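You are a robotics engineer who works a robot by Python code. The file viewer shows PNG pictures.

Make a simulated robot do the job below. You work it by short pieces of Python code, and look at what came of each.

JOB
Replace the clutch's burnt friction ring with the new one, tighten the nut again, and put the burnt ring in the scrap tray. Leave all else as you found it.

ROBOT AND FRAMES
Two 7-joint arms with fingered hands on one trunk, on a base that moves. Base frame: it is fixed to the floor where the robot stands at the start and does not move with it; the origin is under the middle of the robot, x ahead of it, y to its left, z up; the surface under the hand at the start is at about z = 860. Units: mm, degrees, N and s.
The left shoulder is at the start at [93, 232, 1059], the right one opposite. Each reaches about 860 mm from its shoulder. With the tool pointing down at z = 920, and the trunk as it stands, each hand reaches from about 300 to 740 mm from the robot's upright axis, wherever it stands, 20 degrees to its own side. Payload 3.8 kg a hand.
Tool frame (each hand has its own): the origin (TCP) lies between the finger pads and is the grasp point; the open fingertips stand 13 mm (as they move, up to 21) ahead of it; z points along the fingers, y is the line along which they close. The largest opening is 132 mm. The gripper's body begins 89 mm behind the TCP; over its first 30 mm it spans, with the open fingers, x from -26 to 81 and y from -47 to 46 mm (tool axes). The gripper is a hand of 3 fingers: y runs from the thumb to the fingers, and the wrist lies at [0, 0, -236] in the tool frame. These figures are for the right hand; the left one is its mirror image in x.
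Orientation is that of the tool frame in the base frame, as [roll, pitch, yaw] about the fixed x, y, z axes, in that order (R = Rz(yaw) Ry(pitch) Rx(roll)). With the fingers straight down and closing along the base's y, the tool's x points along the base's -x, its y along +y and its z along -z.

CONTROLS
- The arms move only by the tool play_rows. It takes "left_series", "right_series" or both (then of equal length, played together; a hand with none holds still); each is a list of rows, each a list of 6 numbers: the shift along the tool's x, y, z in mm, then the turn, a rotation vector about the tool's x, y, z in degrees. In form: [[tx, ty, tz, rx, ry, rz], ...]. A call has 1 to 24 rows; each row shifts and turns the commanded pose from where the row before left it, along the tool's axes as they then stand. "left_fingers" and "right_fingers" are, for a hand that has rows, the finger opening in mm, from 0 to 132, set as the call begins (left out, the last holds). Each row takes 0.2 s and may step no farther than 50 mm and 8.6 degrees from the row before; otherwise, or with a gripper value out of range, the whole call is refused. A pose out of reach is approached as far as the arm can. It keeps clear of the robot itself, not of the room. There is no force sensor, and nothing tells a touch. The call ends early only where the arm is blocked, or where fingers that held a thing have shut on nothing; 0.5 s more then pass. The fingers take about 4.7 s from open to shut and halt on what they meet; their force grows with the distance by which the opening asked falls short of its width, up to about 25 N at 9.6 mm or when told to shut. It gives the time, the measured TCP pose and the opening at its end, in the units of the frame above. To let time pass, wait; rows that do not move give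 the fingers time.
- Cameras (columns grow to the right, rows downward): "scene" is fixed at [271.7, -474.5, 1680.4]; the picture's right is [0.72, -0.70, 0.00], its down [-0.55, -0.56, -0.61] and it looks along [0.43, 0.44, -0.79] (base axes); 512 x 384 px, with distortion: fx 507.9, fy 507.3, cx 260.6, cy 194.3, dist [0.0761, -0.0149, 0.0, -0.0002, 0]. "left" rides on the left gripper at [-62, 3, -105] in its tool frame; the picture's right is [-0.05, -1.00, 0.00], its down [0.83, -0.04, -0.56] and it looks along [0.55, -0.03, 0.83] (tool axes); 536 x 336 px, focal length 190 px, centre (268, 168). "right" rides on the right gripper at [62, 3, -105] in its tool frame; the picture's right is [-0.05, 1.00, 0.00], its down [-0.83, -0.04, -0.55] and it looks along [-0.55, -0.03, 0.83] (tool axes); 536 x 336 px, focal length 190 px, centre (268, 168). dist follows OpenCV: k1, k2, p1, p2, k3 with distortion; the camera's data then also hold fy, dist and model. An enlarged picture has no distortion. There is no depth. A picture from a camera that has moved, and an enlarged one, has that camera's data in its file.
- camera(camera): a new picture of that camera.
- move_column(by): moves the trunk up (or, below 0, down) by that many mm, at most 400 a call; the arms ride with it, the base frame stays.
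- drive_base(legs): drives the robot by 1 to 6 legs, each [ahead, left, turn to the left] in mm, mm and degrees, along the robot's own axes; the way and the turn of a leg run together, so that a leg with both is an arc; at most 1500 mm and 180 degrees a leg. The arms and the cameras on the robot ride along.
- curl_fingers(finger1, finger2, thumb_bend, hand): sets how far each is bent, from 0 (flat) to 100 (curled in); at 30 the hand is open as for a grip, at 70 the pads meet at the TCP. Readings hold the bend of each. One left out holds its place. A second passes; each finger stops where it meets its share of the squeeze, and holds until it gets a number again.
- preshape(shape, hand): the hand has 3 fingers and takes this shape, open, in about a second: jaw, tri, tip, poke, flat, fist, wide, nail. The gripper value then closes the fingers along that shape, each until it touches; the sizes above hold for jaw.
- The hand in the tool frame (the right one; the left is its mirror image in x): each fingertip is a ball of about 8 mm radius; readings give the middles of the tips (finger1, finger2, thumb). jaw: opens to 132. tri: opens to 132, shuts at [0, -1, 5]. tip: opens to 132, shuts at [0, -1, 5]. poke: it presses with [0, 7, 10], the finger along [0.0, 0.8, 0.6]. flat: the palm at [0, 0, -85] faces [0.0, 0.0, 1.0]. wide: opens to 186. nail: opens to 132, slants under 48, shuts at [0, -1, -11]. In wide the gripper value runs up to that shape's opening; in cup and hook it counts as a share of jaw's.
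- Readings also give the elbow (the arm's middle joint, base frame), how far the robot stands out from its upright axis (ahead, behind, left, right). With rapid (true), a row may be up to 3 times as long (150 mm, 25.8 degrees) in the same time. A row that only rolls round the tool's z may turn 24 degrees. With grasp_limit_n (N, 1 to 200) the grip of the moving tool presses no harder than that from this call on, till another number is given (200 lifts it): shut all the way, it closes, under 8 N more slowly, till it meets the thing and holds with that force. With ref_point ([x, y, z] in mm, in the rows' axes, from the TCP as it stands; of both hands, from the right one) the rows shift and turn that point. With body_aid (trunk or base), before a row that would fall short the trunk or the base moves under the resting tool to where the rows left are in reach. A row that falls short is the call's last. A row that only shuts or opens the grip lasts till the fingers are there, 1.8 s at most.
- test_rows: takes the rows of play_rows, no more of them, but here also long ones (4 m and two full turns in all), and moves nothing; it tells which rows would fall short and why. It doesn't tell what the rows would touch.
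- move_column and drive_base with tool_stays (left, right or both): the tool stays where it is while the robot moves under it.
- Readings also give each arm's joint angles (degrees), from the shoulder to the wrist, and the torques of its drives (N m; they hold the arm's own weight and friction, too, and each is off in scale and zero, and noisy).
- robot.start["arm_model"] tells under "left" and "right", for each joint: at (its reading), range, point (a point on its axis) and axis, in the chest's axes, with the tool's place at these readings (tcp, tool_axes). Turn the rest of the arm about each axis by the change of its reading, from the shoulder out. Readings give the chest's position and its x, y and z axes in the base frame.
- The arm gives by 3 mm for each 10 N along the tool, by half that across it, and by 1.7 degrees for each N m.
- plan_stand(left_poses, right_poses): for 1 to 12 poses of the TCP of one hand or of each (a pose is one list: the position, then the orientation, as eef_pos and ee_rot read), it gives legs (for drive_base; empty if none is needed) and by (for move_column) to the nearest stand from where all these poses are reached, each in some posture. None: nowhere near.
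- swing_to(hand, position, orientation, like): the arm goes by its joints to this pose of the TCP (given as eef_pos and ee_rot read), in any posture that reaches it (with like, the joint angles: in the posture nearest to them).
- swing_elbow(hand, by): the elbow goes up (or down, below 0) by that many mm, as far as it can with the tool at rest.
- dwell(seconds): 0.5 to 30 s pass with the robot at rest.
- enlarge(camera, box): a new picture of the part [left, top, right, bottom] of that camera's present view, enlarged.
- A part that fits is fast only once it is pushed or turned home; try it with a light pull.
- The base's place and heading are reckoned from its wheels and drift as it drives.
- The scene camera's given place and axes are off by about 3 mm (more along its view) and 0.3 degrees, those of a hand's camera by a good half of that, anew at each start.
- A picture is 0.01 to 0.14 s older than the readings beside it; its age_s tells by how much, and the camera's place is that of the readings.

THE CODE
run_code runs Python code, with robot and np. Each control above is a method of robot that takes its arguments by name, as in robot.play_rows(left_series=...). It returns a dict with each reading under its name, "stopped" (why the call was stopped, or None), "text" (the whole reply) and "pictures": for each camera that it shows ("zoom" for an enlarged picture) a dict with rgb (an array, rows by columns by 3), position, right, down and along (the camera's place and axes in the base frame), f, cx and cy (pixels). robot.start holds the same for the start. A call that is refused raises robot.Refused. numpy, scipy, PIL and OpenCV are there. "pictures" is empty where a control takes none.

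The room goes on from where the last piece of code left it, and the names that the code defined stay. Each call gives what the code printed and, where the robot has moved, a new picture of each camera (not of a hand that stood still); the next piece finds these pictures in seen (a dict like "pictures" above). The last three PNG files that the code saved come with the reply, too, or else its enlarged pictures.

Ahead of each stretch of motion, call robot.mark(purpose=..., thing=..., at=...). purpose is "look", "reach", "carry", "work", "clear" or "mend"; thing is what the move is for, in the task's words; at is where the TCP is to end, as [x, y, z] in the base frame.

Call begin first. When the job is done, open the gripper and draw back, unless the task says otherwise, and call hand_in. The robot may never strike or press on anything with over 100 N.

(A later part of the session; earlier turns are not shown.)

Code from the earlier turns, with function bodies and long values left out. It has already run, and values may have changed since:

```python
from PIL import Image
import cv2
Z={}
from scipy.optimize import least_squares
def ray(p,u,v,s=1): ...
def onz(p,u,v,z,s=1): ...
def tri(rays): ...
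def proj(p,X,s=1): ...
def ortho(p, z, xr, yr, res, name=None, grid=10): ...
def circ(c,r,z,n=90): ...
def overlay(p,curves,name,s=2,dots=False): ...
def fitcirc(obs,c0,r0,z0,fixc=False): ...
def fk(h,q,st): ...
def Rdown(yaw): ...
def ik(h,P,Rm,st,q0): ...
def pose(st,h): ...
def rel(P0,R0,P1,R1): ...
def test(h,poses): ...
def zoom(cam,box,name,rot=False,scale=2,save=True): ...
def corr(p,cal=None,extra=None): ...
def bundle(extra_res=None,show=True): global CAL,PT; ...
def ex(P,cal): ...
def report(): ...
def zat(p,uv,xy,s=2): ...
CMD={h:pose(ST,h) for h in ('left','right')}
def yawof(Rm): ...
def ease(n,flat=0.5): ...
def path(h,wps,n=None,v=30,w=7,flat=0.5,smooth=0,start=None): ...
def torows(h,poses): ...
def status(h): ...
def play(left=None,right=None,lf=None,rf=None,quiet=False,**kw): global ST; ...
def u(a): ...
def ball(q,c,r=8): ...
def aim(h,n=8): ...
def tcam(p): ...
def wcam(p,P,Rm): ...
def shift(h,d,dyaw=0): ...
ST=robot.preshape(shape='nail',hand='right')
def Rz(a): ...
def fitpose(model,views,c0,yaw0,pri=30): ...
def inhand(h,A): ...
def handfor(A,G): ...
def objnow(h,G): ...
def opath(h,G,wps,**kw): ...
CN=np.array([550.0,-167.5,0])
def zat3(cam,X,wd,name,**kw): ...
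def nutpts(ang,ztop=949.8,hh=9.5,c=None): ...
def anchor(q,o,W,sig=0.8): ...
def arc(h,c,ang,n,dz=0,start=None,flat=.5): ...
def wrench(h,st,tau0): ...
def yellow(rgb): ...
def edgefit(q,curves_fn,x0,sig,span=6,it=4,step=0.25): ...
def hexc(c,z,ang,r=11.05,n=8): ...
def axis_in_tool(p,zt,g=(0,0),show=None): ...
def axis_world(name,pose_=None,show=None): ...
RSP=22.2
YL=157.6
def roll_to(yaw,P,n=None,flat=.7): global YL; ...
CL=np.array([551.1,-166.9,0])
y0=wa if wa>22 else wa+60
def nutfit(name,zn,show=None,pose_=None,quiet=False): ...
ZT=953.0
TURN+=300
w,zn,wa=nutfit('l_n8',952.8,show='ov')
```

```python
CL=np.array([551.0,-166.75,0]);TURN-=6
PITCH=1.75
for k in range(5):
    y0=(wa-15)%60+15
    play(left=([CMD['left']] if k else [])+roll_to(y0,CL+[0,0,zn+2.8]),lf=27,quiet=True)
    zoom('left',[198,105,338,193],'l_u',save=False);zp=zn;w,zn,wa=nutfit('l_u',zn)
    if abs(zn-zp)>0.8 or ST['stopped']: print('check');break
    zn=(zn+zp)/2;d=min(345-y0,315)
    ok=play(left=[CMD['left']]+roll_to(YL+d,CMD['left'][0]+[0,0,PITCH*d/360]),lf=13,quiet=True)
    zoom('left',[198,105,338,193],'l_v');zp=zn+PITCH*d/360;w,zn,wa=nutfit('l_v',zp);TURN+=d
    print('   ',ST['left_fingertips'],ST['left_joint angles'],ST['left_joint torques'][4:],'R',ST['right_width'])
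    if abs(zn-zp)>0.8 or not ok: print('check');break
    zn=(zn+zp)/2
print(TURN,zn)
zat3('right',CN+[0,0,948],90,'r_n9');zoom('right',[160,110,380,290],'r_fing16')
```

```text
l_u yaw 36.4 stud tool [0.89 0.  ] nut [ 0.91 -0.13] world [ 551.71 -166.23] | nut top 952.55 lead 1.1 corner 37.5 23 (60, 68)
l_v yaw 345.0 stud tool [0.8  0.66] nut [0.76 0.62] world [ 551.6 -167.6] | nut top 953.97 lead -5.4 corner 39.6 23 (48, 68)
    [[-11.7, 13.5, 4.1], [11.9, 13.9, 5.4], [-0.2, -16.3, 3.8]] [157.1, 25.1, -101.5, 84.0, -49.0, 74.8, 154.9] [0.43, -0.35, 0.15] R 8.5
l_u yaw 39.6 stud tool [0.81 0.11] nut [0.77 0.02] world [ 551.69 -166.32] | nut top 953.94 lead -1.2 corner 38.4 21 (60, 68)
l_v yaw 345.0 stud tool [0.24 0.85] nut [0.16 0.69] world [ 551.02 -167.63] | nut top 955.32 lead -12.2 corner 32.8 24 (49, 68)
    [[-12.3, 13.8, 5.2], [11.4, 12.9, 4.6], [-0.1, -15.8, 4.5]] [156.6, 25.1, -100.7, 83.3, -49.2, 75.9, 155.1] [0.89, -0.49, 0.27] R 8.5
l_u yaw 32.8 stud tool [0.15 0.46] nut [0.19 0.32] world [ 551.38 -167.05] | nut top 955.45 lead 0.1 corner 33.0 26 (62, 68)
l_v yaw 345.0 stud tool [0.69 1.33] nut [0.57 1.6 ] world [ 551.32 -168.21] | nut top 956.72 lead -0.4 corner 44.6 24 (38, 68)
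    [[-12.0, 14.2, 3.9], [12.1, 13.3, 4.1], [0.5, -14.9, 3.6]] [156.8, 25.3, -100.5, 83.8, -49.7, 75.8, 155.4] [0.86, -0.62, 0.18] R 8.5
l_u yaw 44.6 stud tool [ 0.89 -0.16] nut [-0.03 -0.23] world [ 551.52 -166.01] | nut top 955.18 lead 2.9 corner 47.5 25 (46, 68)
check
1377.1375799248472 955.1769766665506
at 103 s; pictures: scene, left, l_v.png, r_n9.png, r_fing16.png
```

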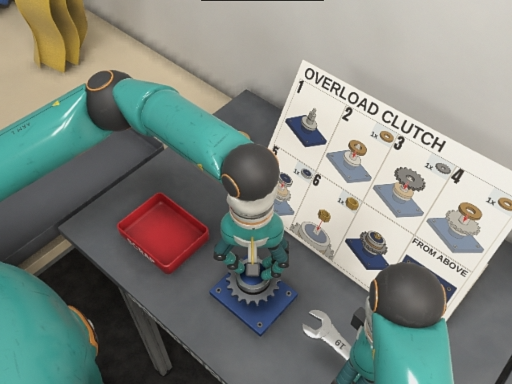

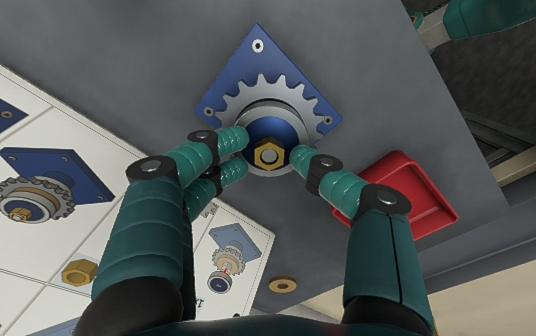

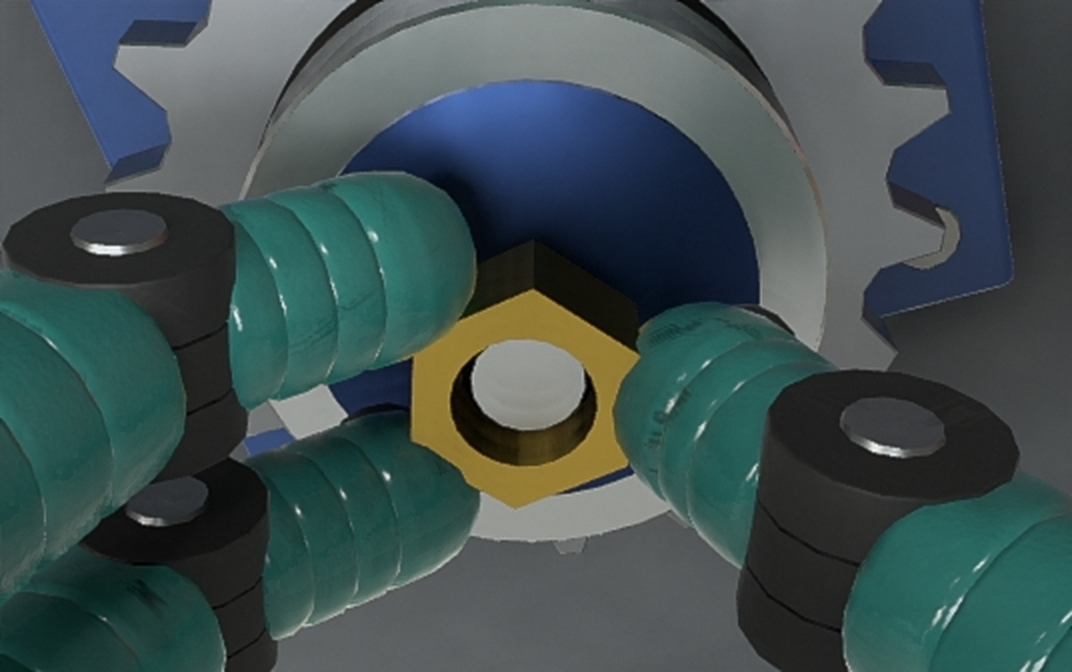

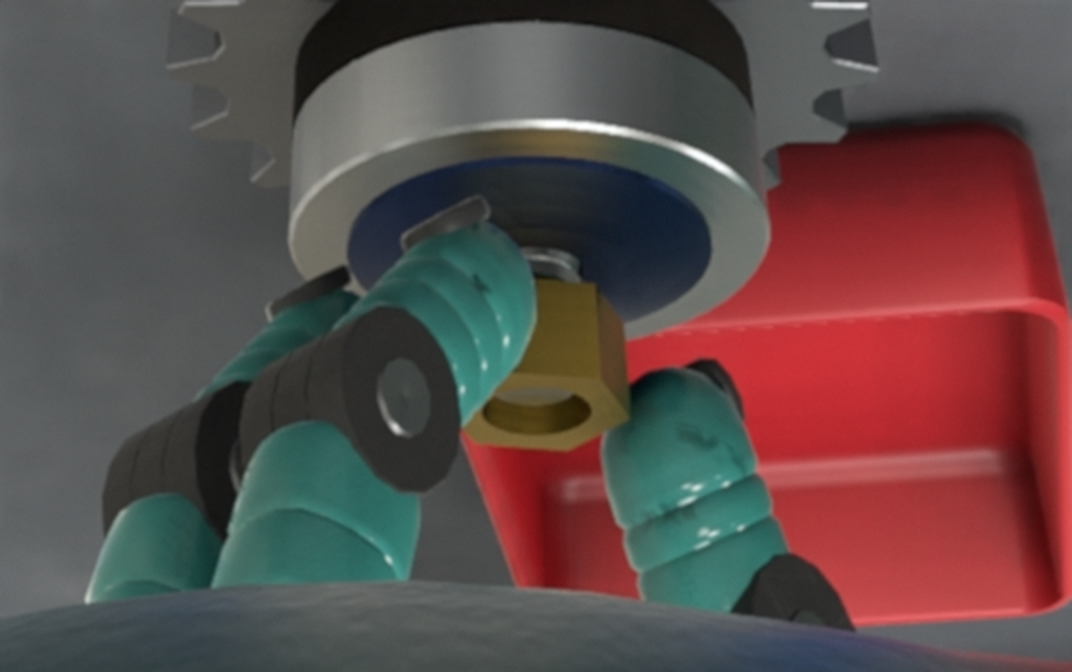

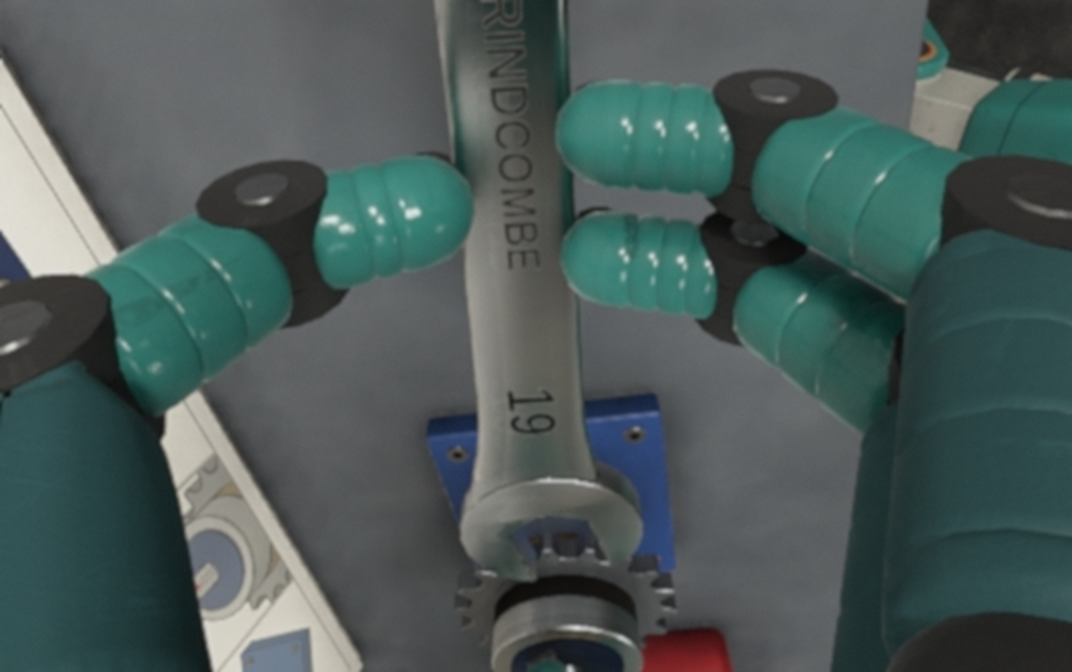

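```python
zn=956.85
nutfit('l_u',zn,show='ov');Image.fromarray(Z['l_u']['rgb']).resize((1072,672),Image.LANCZOS).save('l_u.png')
q=corr(Z['r_n9']);cx=CN+11*u(44.6+180)
print(zat(q,(596,283),cx),zat(q,(602,374),cx))
q=tcam(Z['l_n6']);a_=onz(q,549,289,953-951.2,2);print(a_,zat(q,(548,241),a_))
```

```text
l_u yaw 44.6 stud tool [ 0.88 -0.17] nut [-0.04 -0.22] world [ 551.51 -166.01] | nut top 955.19 lead 2.9 corner 47.5 26 (46, 68)
[ 542.86 -175.23  944.8 ] [ 542.83 -175.23  954.11]
[-10.97   0.04   1.8 ] [-10.96   0.08  11.12]
at 103 s; pictures: ov.png, l_u.png
```

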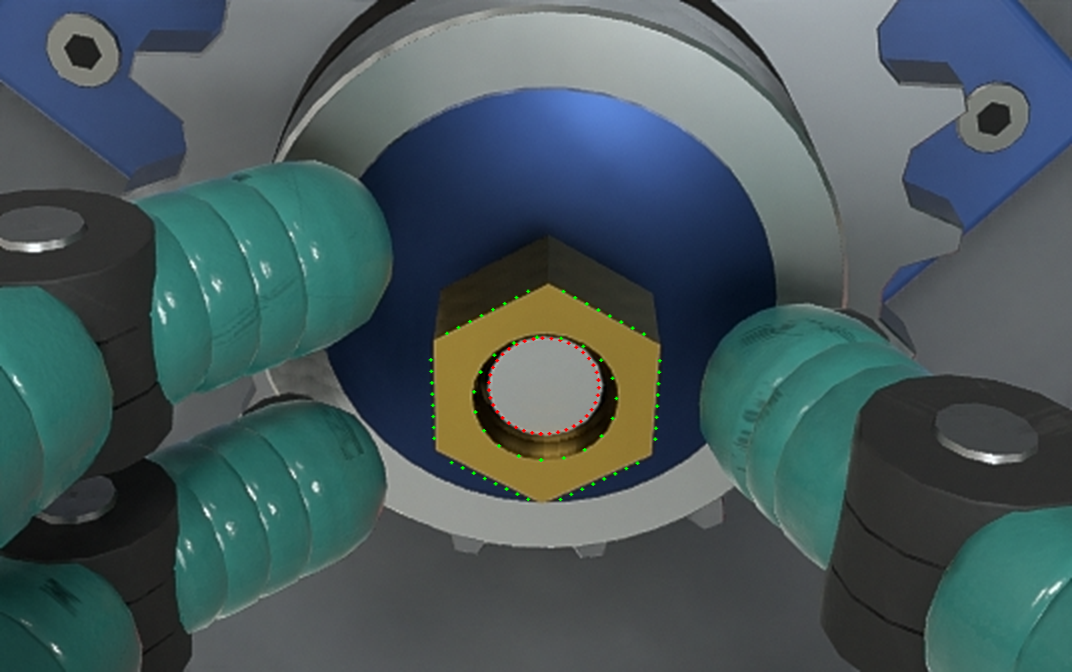

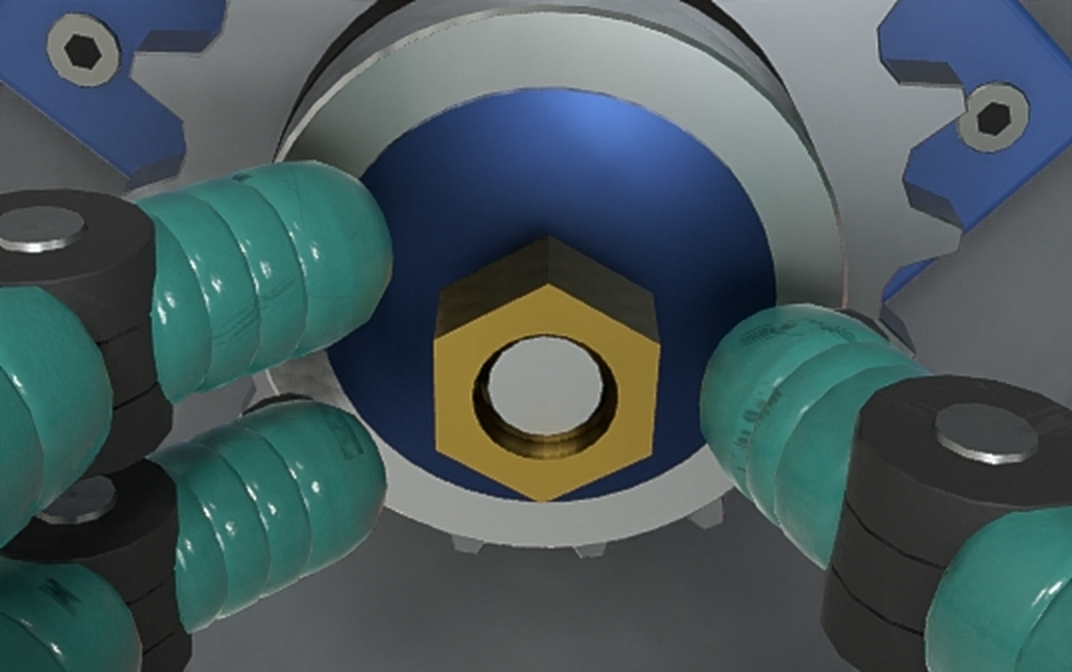

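```python
ZREST=955.25
play(left=roll_to(47.5,np.array([551.4,-166.2,958.5]),n=2),quiet=True)
play(left=[CMD['left']],lf=12)
zoom('left',[198,105,338,193],'l_n10',save=False);nutfit('l_n10',955.25)
robot.mark(purpose='carry',thing='nut',at=[615,-62,874])
play(left=path('left',[shift('left',[0,0,3])],n=3))
zoom('left',[198,105,338,193],'l_n11');nutfit('l_n11',958.2);zat3('right',CN+[0,0,948],90,'r_n11')
```

```text
left t 104.9 pos [ 551.6 -166.7  957.1] yaw 47.5 | err [ 0.2 -0.5 -1.4] [ 0.15 -0.28 -0.  ] | w 13.8 stop None
   tips [[-12.7, 13.8, 5.0], [11.8, 12.2, 4.5], [0.1, -16.0, 4.2]] bend [67.0, 68.0, 65.0] 
   q [132.9, 22.4, -66.8, 83.5, -78.0, 100.5, -130.4] tau [18.02, 7.65, 4.48, -1.01, -0.03, -0.3, 0.18]
l_n10 yaw 47.5 stud tool [0.18 0.66] nut [0.54 0.91] world [ 552.01 -166.52] | nut top 955.91 lead 0.1 corner 47.6 28 (27, 68)
left t 106.0 pos [ 552.9 -166.2  961.9] yaw 47.5 | err [1.5 0.  0.4] [ 0.09 -0.35 -0.  ] | w 14.6 stop None
   tips [[-12.7, 13.8, 5.0], [12.1, 13.4, 5.3], [0.1, -16.0, 4.2]] bend [67.0, 67.0, 65.0] 
   q [133.1, 22.5, -66.5, 83.2, -77.8, 100.8, -130.6] tau [17.55, 8.39, 4.19, -1.37, -0.1, -0.07, 0.16]
l_n11 yaw 47.5 stud tool [-0.78  0.37] nut [0.5  1.14] world [ 551.14 -167.02] | nut top 960.53 lead -0.3 corner 47.2 21 (37, 68)
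at 106 s; pictures: scene, left, l_n11.png, r_n11.png
```

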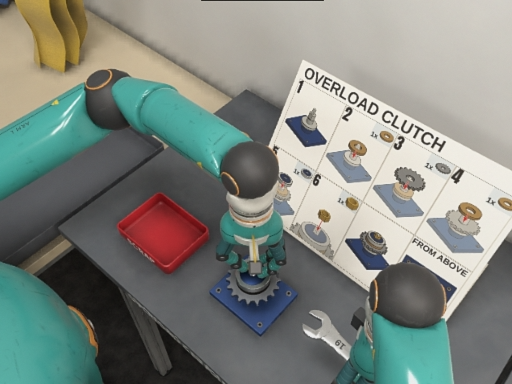

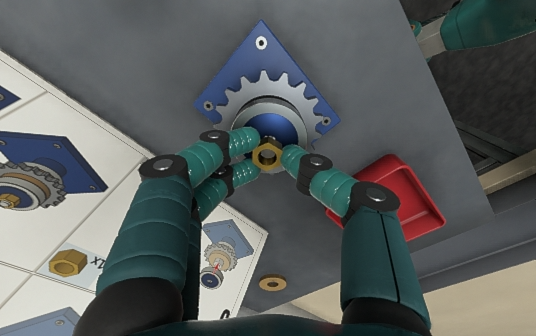

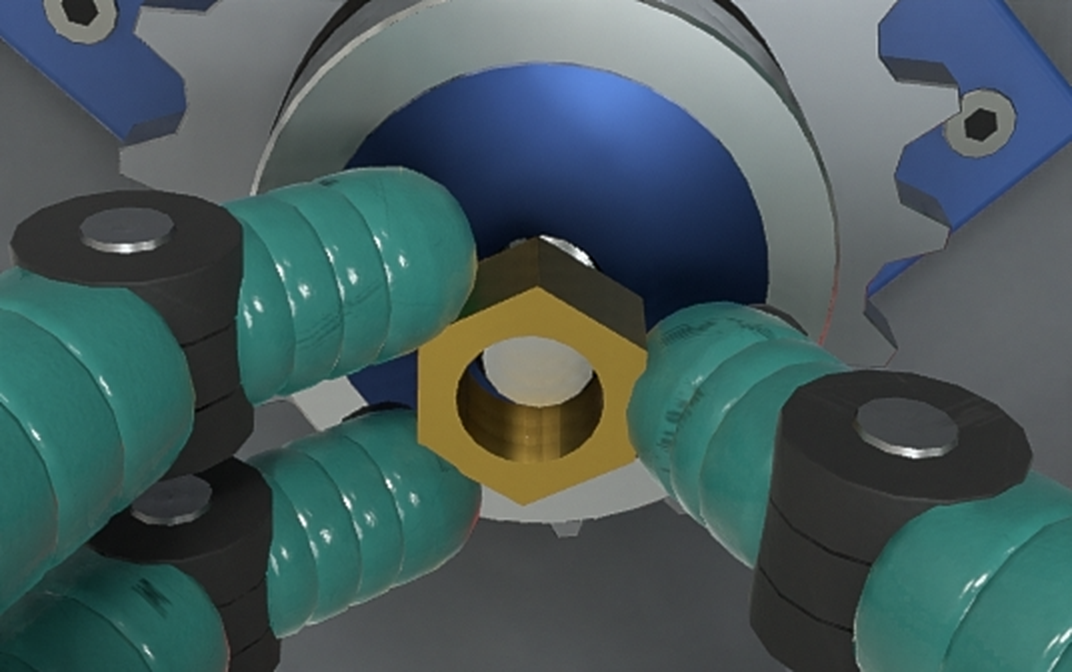

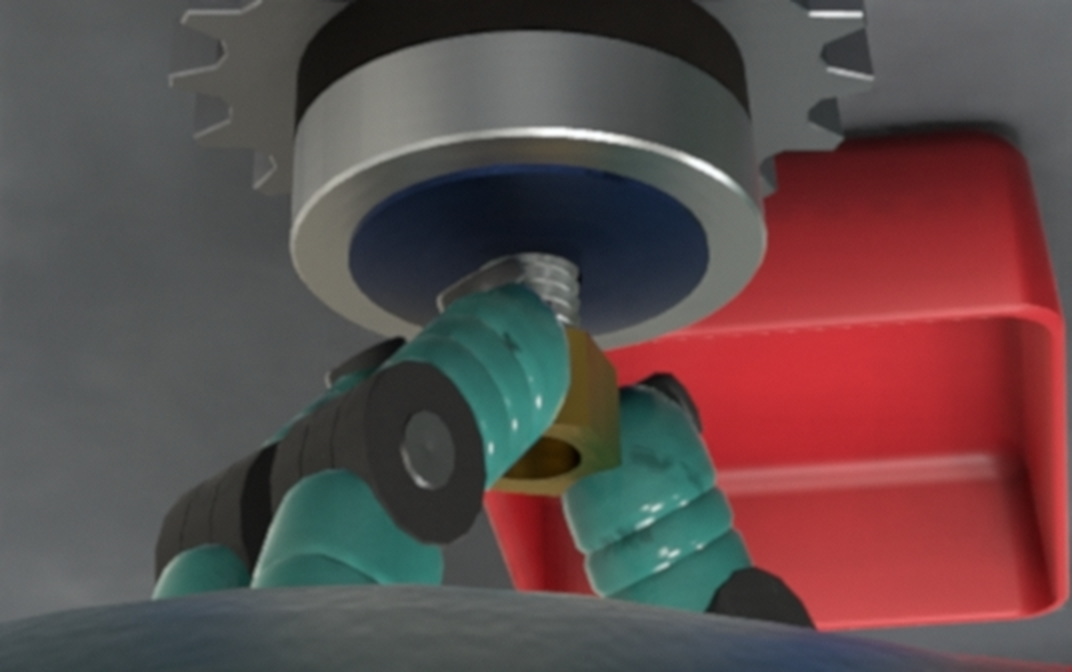

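```python
NP=np.array([615.,-62,0])
pl=path('left',[shift('left',[0,0,12]),(NP+[-8,-14,962],Rdown(130)),(NP+[0,0,895],Rdown(185))],n=20,smooth=.6,v=22,w=7,flat=.75)
pl+=path('left',[(NP+[0,0,874.2],Rdown(185))],n=4,start=pl[-1])
rows=np.array(torows('left',pl));print(np.linalg.norm(rows[:,3:],axis=1).max(),np.linalg.norm(rows[:,:3],axis=1).max())
play(left=pl);YL=185
zoom('left',[198,105,338,193],'l_n12');zat3('scene',NP+[0,0,870],86,'s_n12')
```

```text
8.029442148760362 10.373227439197402
left t 111.1 pos [616.9 -62.4 874.4] yaw 185.1 | err [ 1.9 -0.4  0.2] [ 0.01 -0.1   0.1 ] | w 13.7 stop None
   tips [[-11.6, 13.2, 4.8], [12.1, 13.4, 5.3], [0.0, -15.1, 3.1]] bend [67.0, 67.0, 65.0] 
   q [127.4, 39.5, -80.7, 93.4, -78.4, 87.2, -4.0] tau [19.13, 5.79, 4.62, -1.13, 0.2, -0.17, 0.19]
at 111 s; pictures: scene, left, l_n12.png, s_n12.png
```

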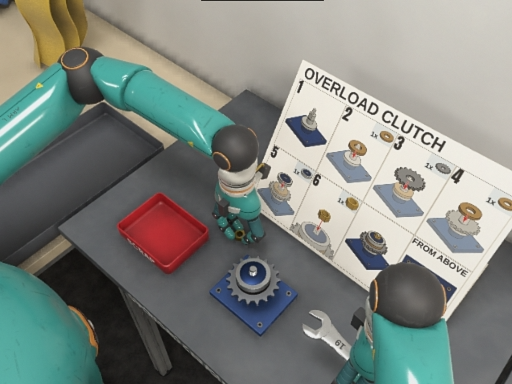

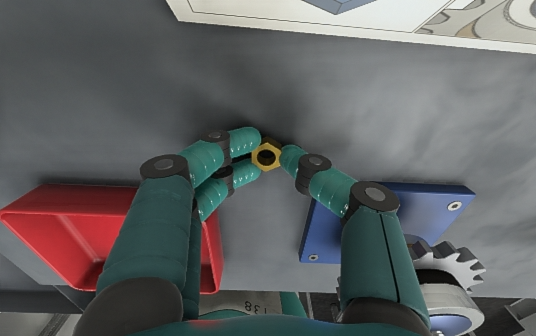

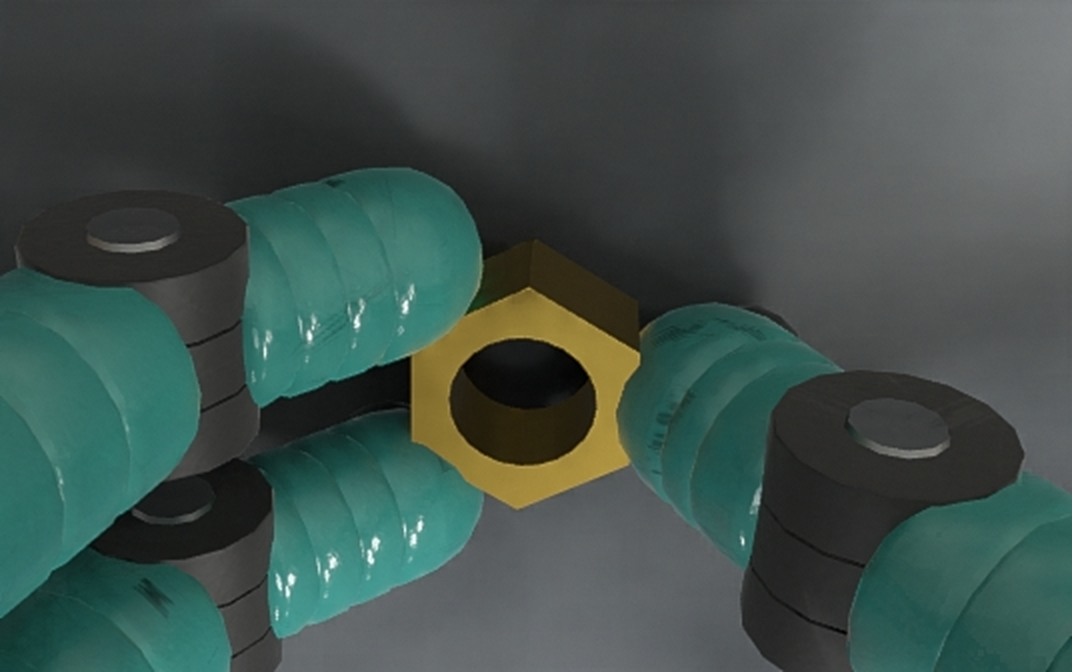

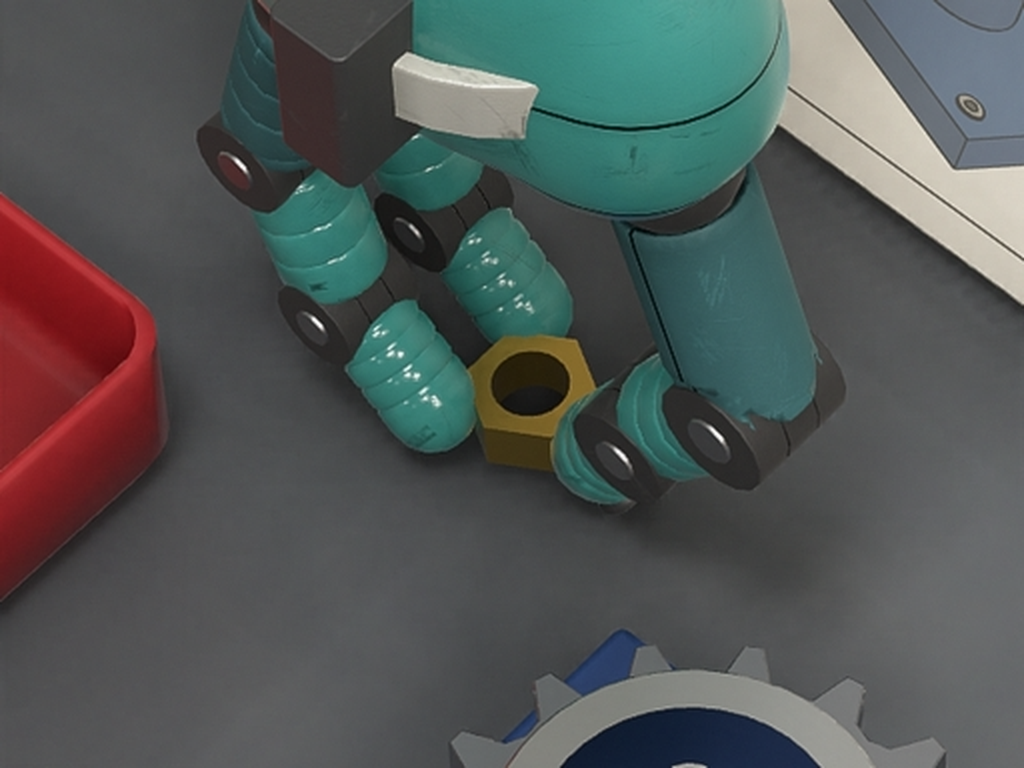

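```python
robot.mark(purpose='clear',thing='nut',at=[615,-62,874])
play(left=[CMD['left']],lf=28,quiet=True)
zoom('left',[198,105,338,193],'l_n13')
robot.mark(purpose='reach',thing='pressure plate',at=[551,-166.7,938])
pl=path('left',[(NP+[0,0,935],Rdown(185)),(NP+[-18,-30,985],Rdown(185)),(CL+[4,7,985],Rdown(185)),(CL+[0,0,962],Rdown(185))],n=13,smooth=.7,flat=.6)
play(left=pl,lf=70)
zoom('left',[178,85,358,198],'l_p1');zat3('right',CN+[0,0,942],110,'r_p1')
```

```text
left t 115.4 pos [ 551.  -166.7  959.7] yaw 185.1 | err [ 0.    0.05 -2.3 ] [ 0.01 -0.1   0.1 ] | w 68.8 stop None
   tips [[-11.6, 43.5, 5.6], [11.8, 42.9, 5.0], [0.5, -43.8, 4.5]] bend [49.0, 49.0, 49.0] 
   q [139.8, 24.7, -76.3, 83.2, -69.8, 93.0, 4.6] tau [16.93, 8.09, 4.29, -1.93, 0.07, -0.24, 0.25]
at 115 s; pictures: scene, left, l_n13.png, l_p1.png, r_p1.png
```

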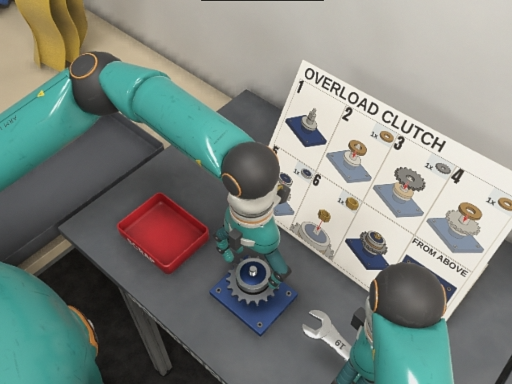

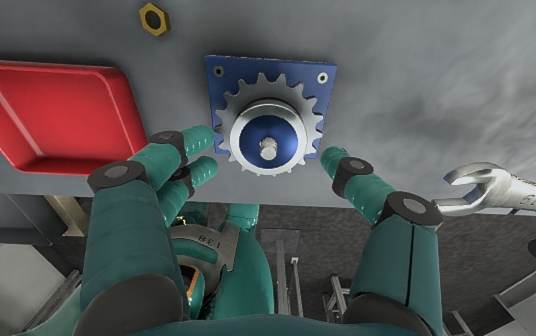

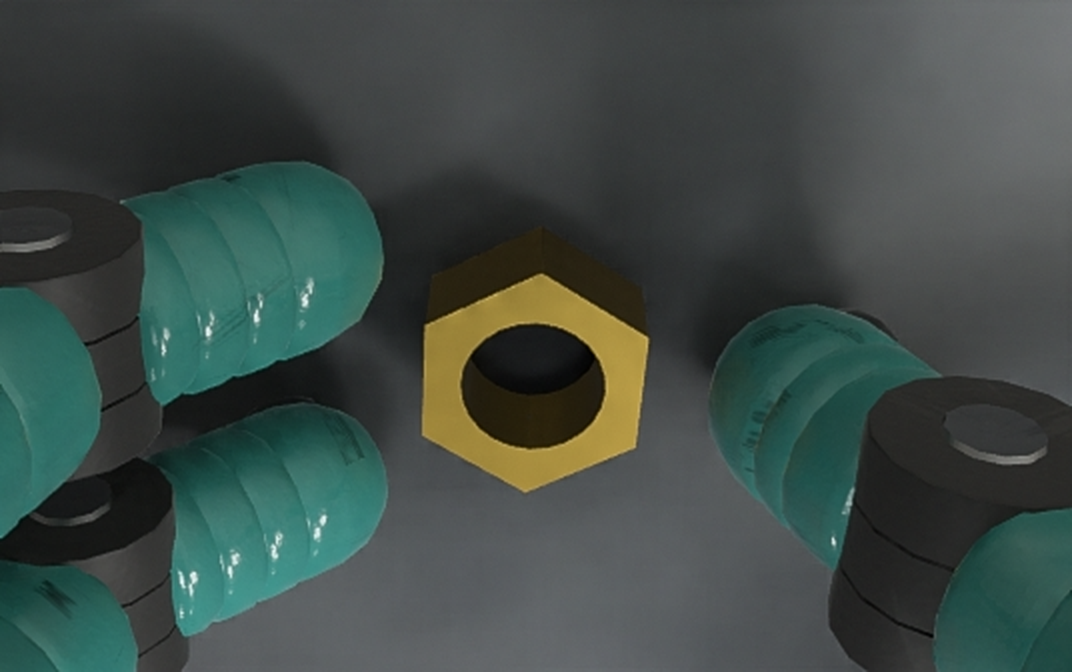

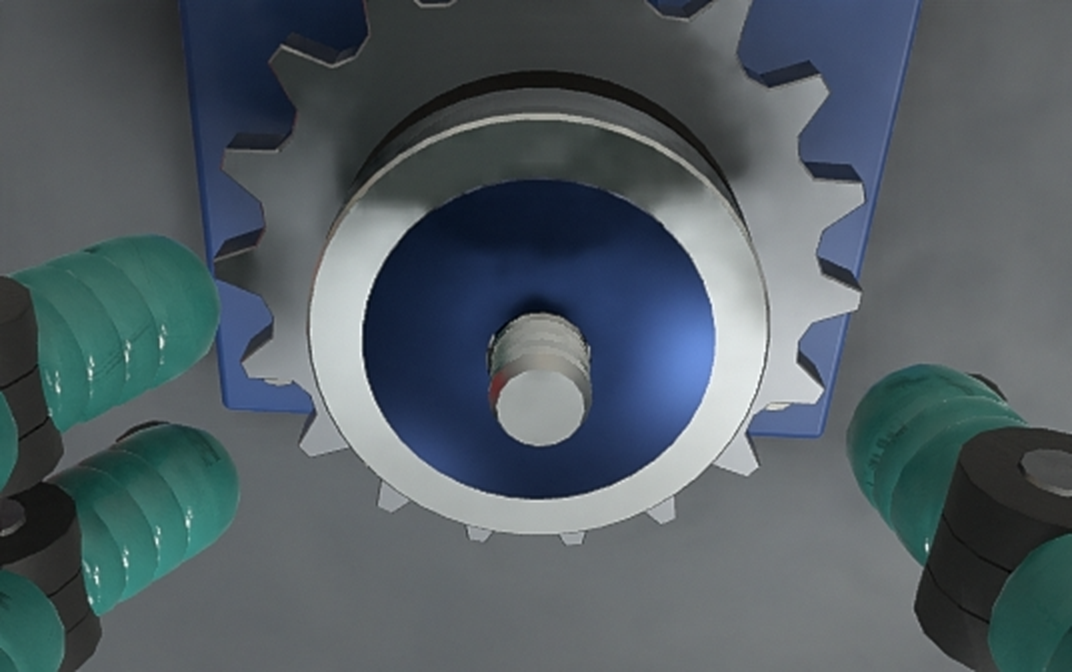

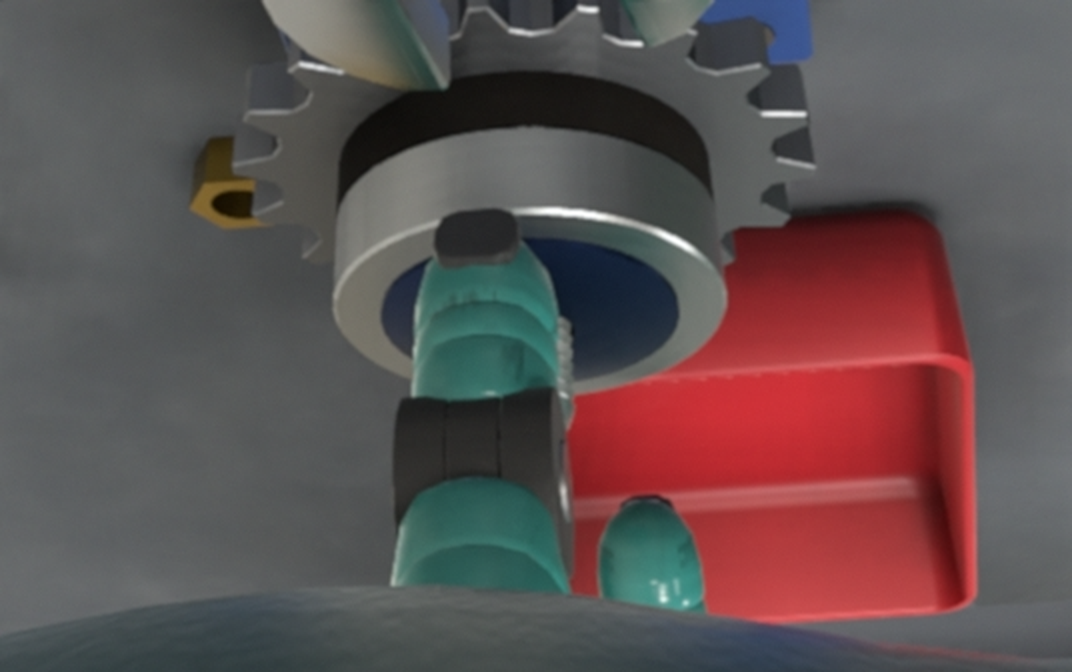

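```python
def circfit(name,r,z,g=(0,0),pose_=None,span=8,show=None,freer=0.001):
    P,Rm=pose_ or CMD['left'];q=tcam(Z[name]);zt=P[2]-z
    f1=lambda x:[circ(x[:2],x[2],zt)]
    c=max((edgefit(q,f1,[g[0]+dx,g[1]+dy,r],[5,5,freer],span=span) for dx,dy in [(0,0),(1,0),(-1,0),(0,1),(0,-1)]),key=lambda r:r[1])
    w=P+Rm@np.r_[c[0][:2],zt];print(name,'r',r,'tool',c[0],'world',w,c[1:])
    if show: overlay(q,f1(c[0]),show,dots=True)
    return c[0],w
circfit('l_p1',22.1,937.5);circfit('l_p1',4.85,953,span=3)
play(left=path('left',[(CL+[0,0,939.5],Rdown(185))],n=5),quiet=True)
zoom('left',[178,100,358,213],'l_p2',save=False);circfit('l_p2',22.1,937.5);circfit('l_p2',4.85,953,span=3)
play(left=[CMD['left']],lf=50)
PLATE_AT=CMD['left']
zoom('left',[178,100,358,213],'l_p3');circfit('l_p3',22.1,937.5);circfit('l_p3',4.85,953,span=3)
robot.mark(purpose='carry',thing='pressure plate',at=[630,40,874])
play(left=path('left',[shift('left',[0,0,15])],n=6))
zoom('left',[178,100,358,213],'l_p4');circfit('l_p4',22.1,952.5);zat3('right',CN+[0,0,942],110,'r_p4')
```

```text
l_p1 r 22.1 tool [ 1.3   0.24 22.1 ] world [ 549.68 -166.62  937.5 ] (85, 90)
l_p1 r 4.85 tool [0.76 0.14 4.85] world [ 550.23 -166.68  953.  ] (56, 90)
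l_p2 r 22.1 tool [ 1.06 -0.56 22.1 ] world [ 550.  -167.4  937.5] (80, 90)
l_p2 r 4.85 tool [ 0.17 -0.76  4.85] world [ 550.9  -167.53  953.  ] (69, 90)
left t 118.1 pos [ 551.4 -165.8  939. ] yaw 185.1 | err [ 0.4   0.95 -0.5 ] [ 0.01 -0.1   0.1 ] | w 52.0 stop None
   tips [[-11.9, 32.2, 4.4], [11.8, 33.1, 4.8], [-0.3, -34.4, 3.8]] bend [55.0, 55.0, 54.0] 
   q [137.9, 24.6, -77.3, 85.0, -71.5, 91.0, 5.5] tau [17.86, 8.74, 3.98, -2.04, 0.19, 0.2, 0.16]
l_p3 r 22.1 tool [ 0.95  0.03 22.1 ] world [ 550.05 -166.8   937.5 ] (80, 90)
l_p3 r 4.85 tool [ 0.11 -0.2   4.85] world [ 550.91 -166.96  953.  ] (74, 90)
left t 119.8 pos [ 550.9 -167.3  954.4] yaw 185.1 | err [-0.1  -0.55 -0.1 ] [ 0.01 -0.1   0.1 ] | w 51.9 stop None
   tips [[-11.7, 33.7, 5.2], [11.6, 33.7, 4.5], [-0.3, -34.4, 3.8]] bend [54.0, 55.0, 54.0] 
   q [139.1, 24.6, -76.4, 83.7, -70.4, 92.5, 4.9] tau [18.61, 8.3, 4.5, -2.07, 0.16, -0.19, 0.19]
l_p4 r 22.1 tool [ 0.44  0.58 22.1 ] world [ 550.51 -166.21  952.5 ] (58, 90)
at 120 s; pictures: scene, left, l_p3.png, l_p4.png, r_p4.png
```

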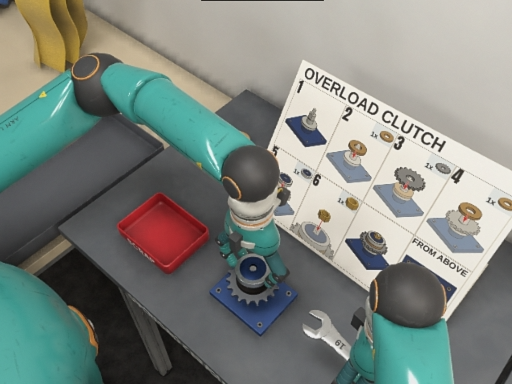

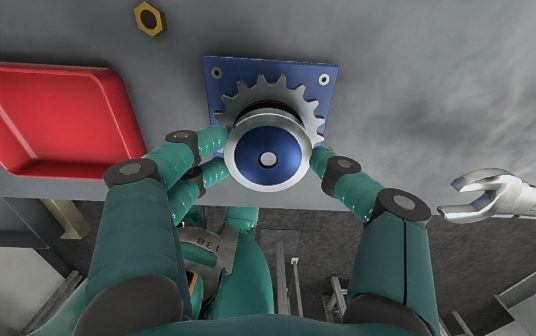

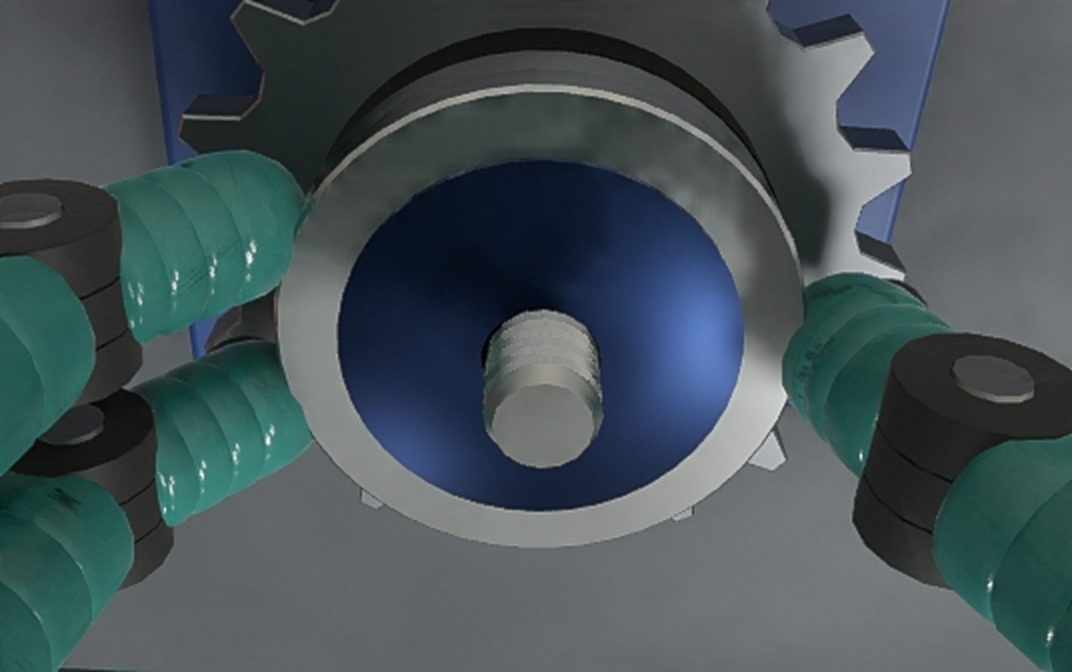

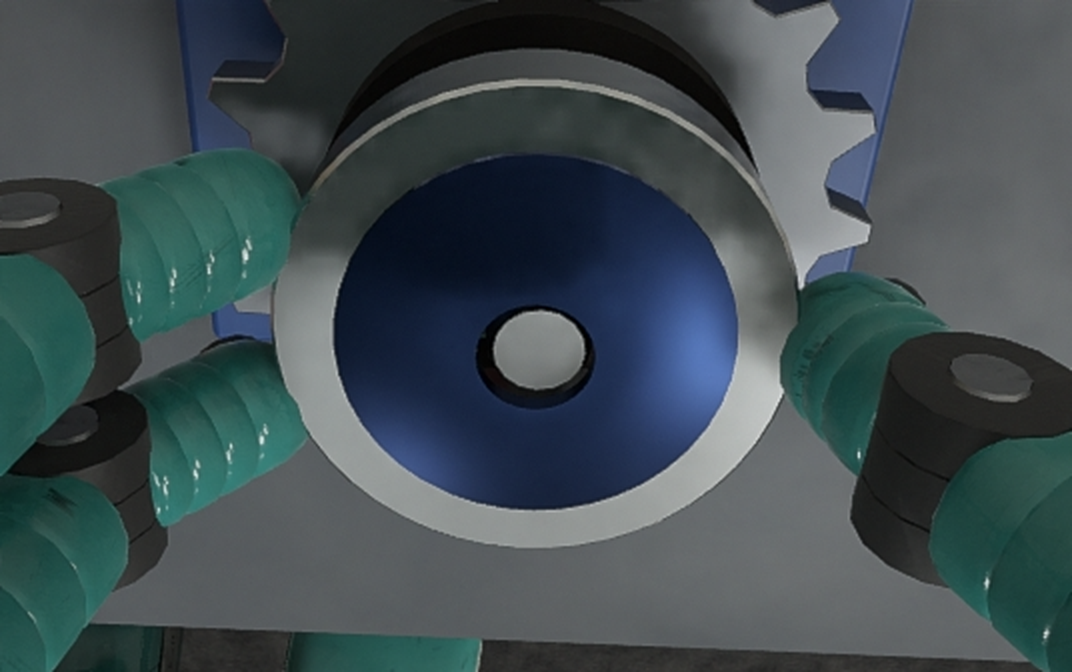

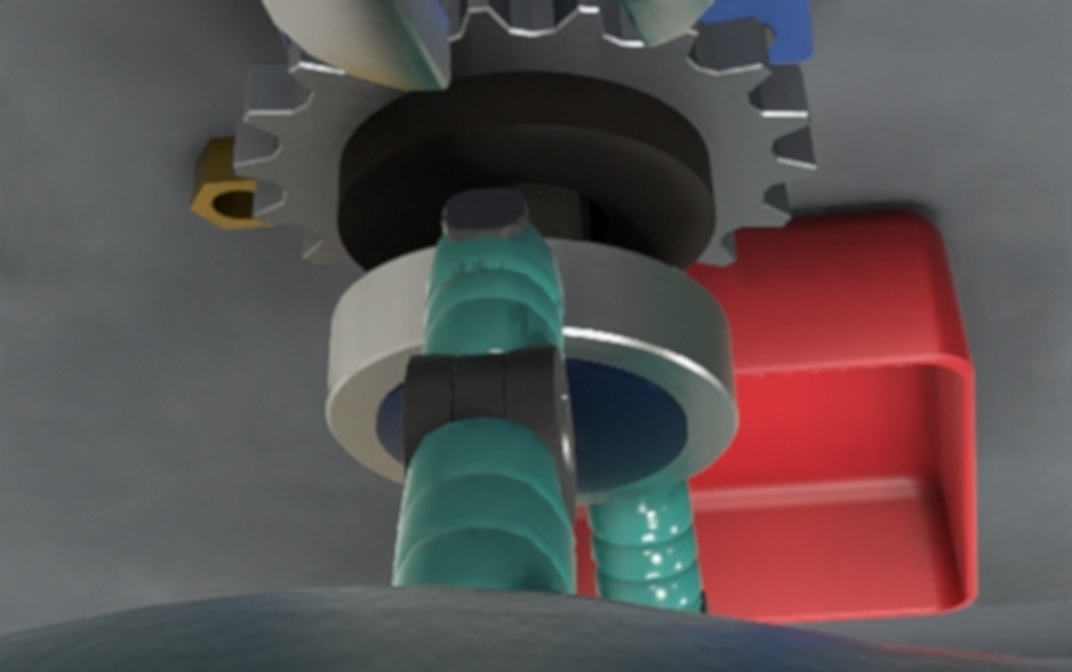

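```python
PP=np.array([630.,40,0])
pl=path('left',[(CL+[0,0,980],Rdown(185)),(CL+[26,66,978],Rdown(185)),(PP+[0,0,905],Rdown(185)),(PP+[0,0,882],Rdown(185))],n=15,smooth=.4,flat=.6)
pl+=path('left',[(PP+[0,0,872.8],Rdown(185))],n=3,start=pl[-1])
play(left=pl)
zoom('left',[178,100,358,213],'l_p5');circfit('l_p5',22.1,870.8)
zat3('scene',CN+[0,0,935],86,'s_shaft');zat3('right',CN+[0,0,938],90,'r_shaft')
```

```text
left t 123.7 pos [630.   40.1 874.2] yaw 185.1 | err [0.  0.1 1.4] [ 0.01 -0.1   0.1 ] | w 51.9 stop None
   tips [[-11.7, 33.7, 5.2], [11.7, 33.3, 5.0], [-0.3, -34.4, 3.8]] bend [55.0, 55.0, 54.0] 
   q [122.6, 55.7, -79.0, 102.3, -79.4, 88.2, -11.7] tau [16.66, 5.74, 4.45, -1.5, -0.06, -0.04, 0.2]
l_p5 r 22.1 tool [ 0.56  0.32 22.1 ] world [629.42  40.27 870.8 ] (88, 90)
at 124 s; pictures: scene, left, l_p5.png, s_shaft.png, r_shaft.png
```

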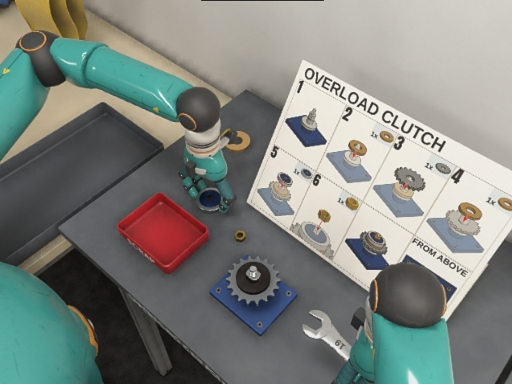

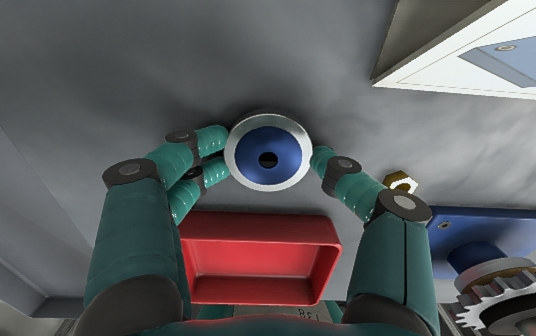

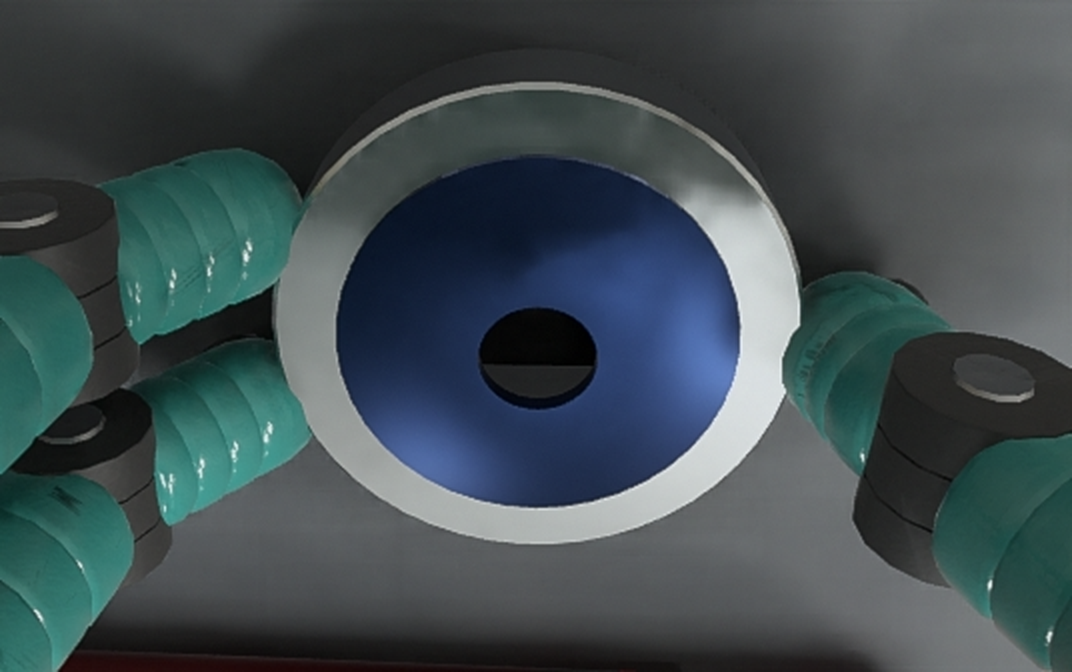

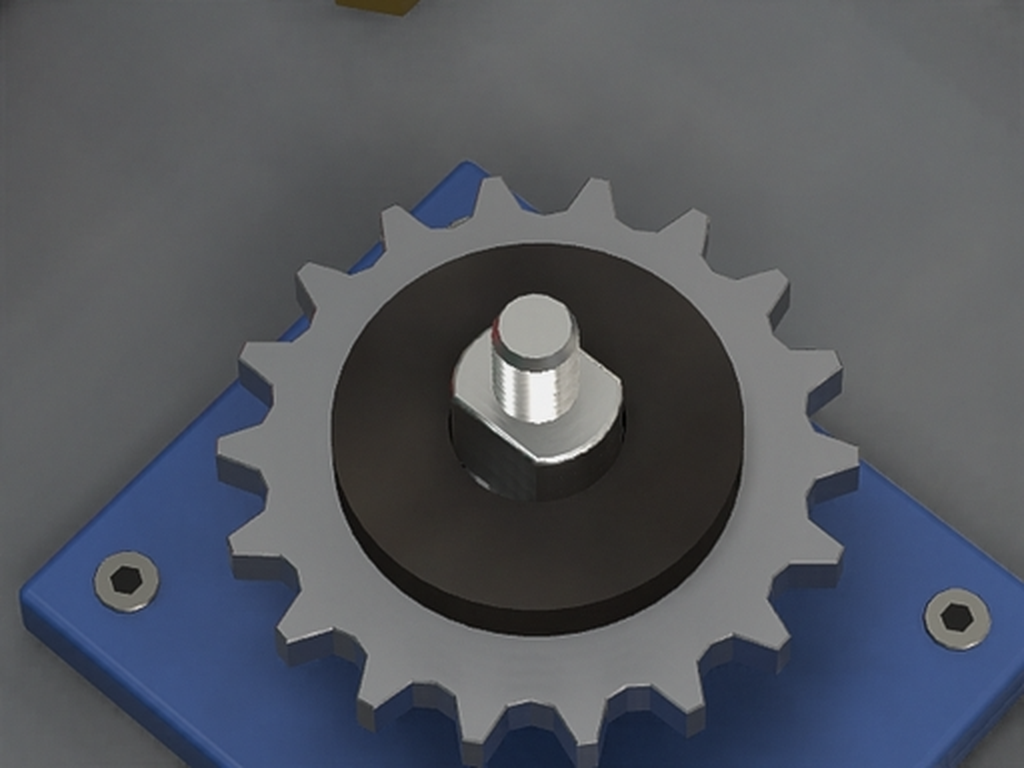

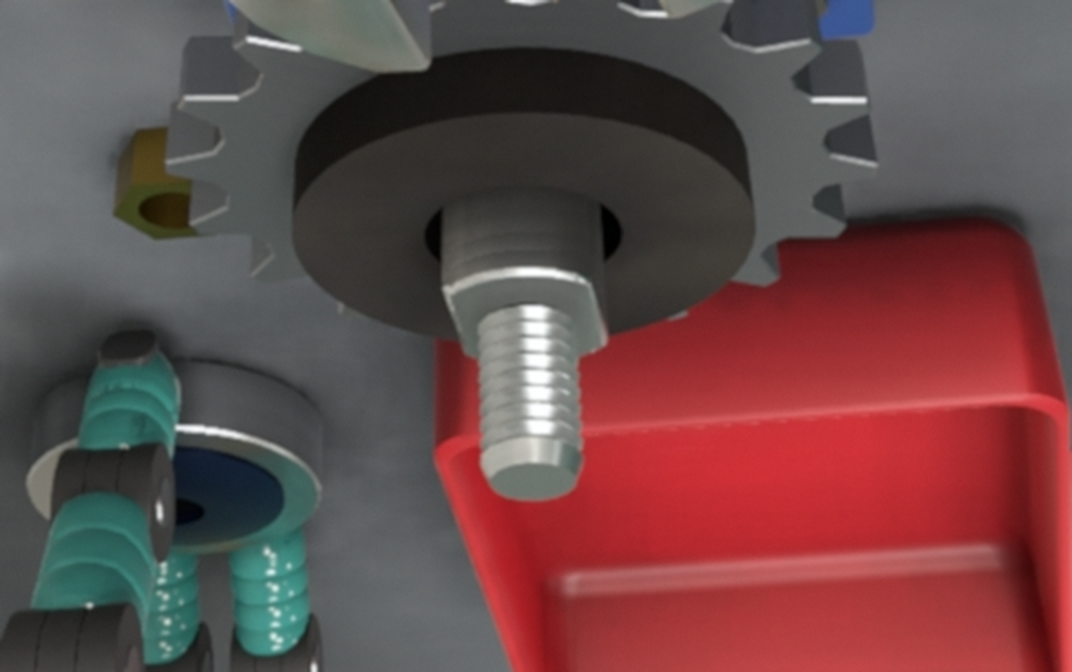

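```python
robot.mark(purpose='clear',thing='pressure plate',at=[630,40,873])
play(left=[CMD['left']],lf=69,quiet=True)
PLATE_DN=CMD['left']
zoom('left',[178,100,358,213],'l_p6',save=False);circfit('l_p6',22.1,870.8)
zoom('left',[226,132,316,188],'l_key0',save=False)
zoom('left',[426,235,536,320],'l_lower')
robot.mark(purpose='reach',thing='burnt ring',at=[551,-166.7,932])
pl=path('left',[(PP+[0,0,905],Rdown(185)),(CL+[36,90,978],Rdown(185)),(CL+[0,0,978],Rdown(185)),(CL+[0,0,942],Rdown(185))],n=15,smooth=.5,flat=.6)
pl+=path('left',[(CL+[-0.3,0,932.3],Rdown(185))],n=3,start=pl[-1])
play(left=pl)
zoom('left',[178,100,358,213],'l_b1');circfit('l_b1',4.85,953,span=3);circfit('l_b1',29,926);zat3('right',CN+[0,0,938],100,'r_b1')
```

```text
l_p6 r 22.1 tool [ 0.28 -0.17 22.1 ] world [629.74  39.81 870.8 ] (86, 90)
left t 129.3 pos [ 550.7 -166.6  931.9] yaw 185.1 | err [ 0.    0.15 -0.4 ] [-0.1  -0.01  0.1 ] | w 69.1 stop None
   tips [[-11.5, 42.4, 5.7], [11.8, 41.3, 5.5], [0.3, -43.2, 4.2]] bend [49.0, 49.0, 49.0] 
   q [137.1, 24.4, -77.7, 85.6, -72.2, 90.3, 5.9] tau [17.37, 7.44, 4.14, -1.95, 0.11, -0.17, 0.19]
l_b1 r 4.85 tool [-0.08  0.16  4.85] world [ 550.76 -166.58  953.  ] (56, 90)
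l_b1 r 29 tool [-0.28  0.1  29.  ] world [ 550.98 -166.63  926.  ] (79, 90)
at 129 s; pictures: scene, left, l_lower.png, l_b1.png, r_b1.png
```

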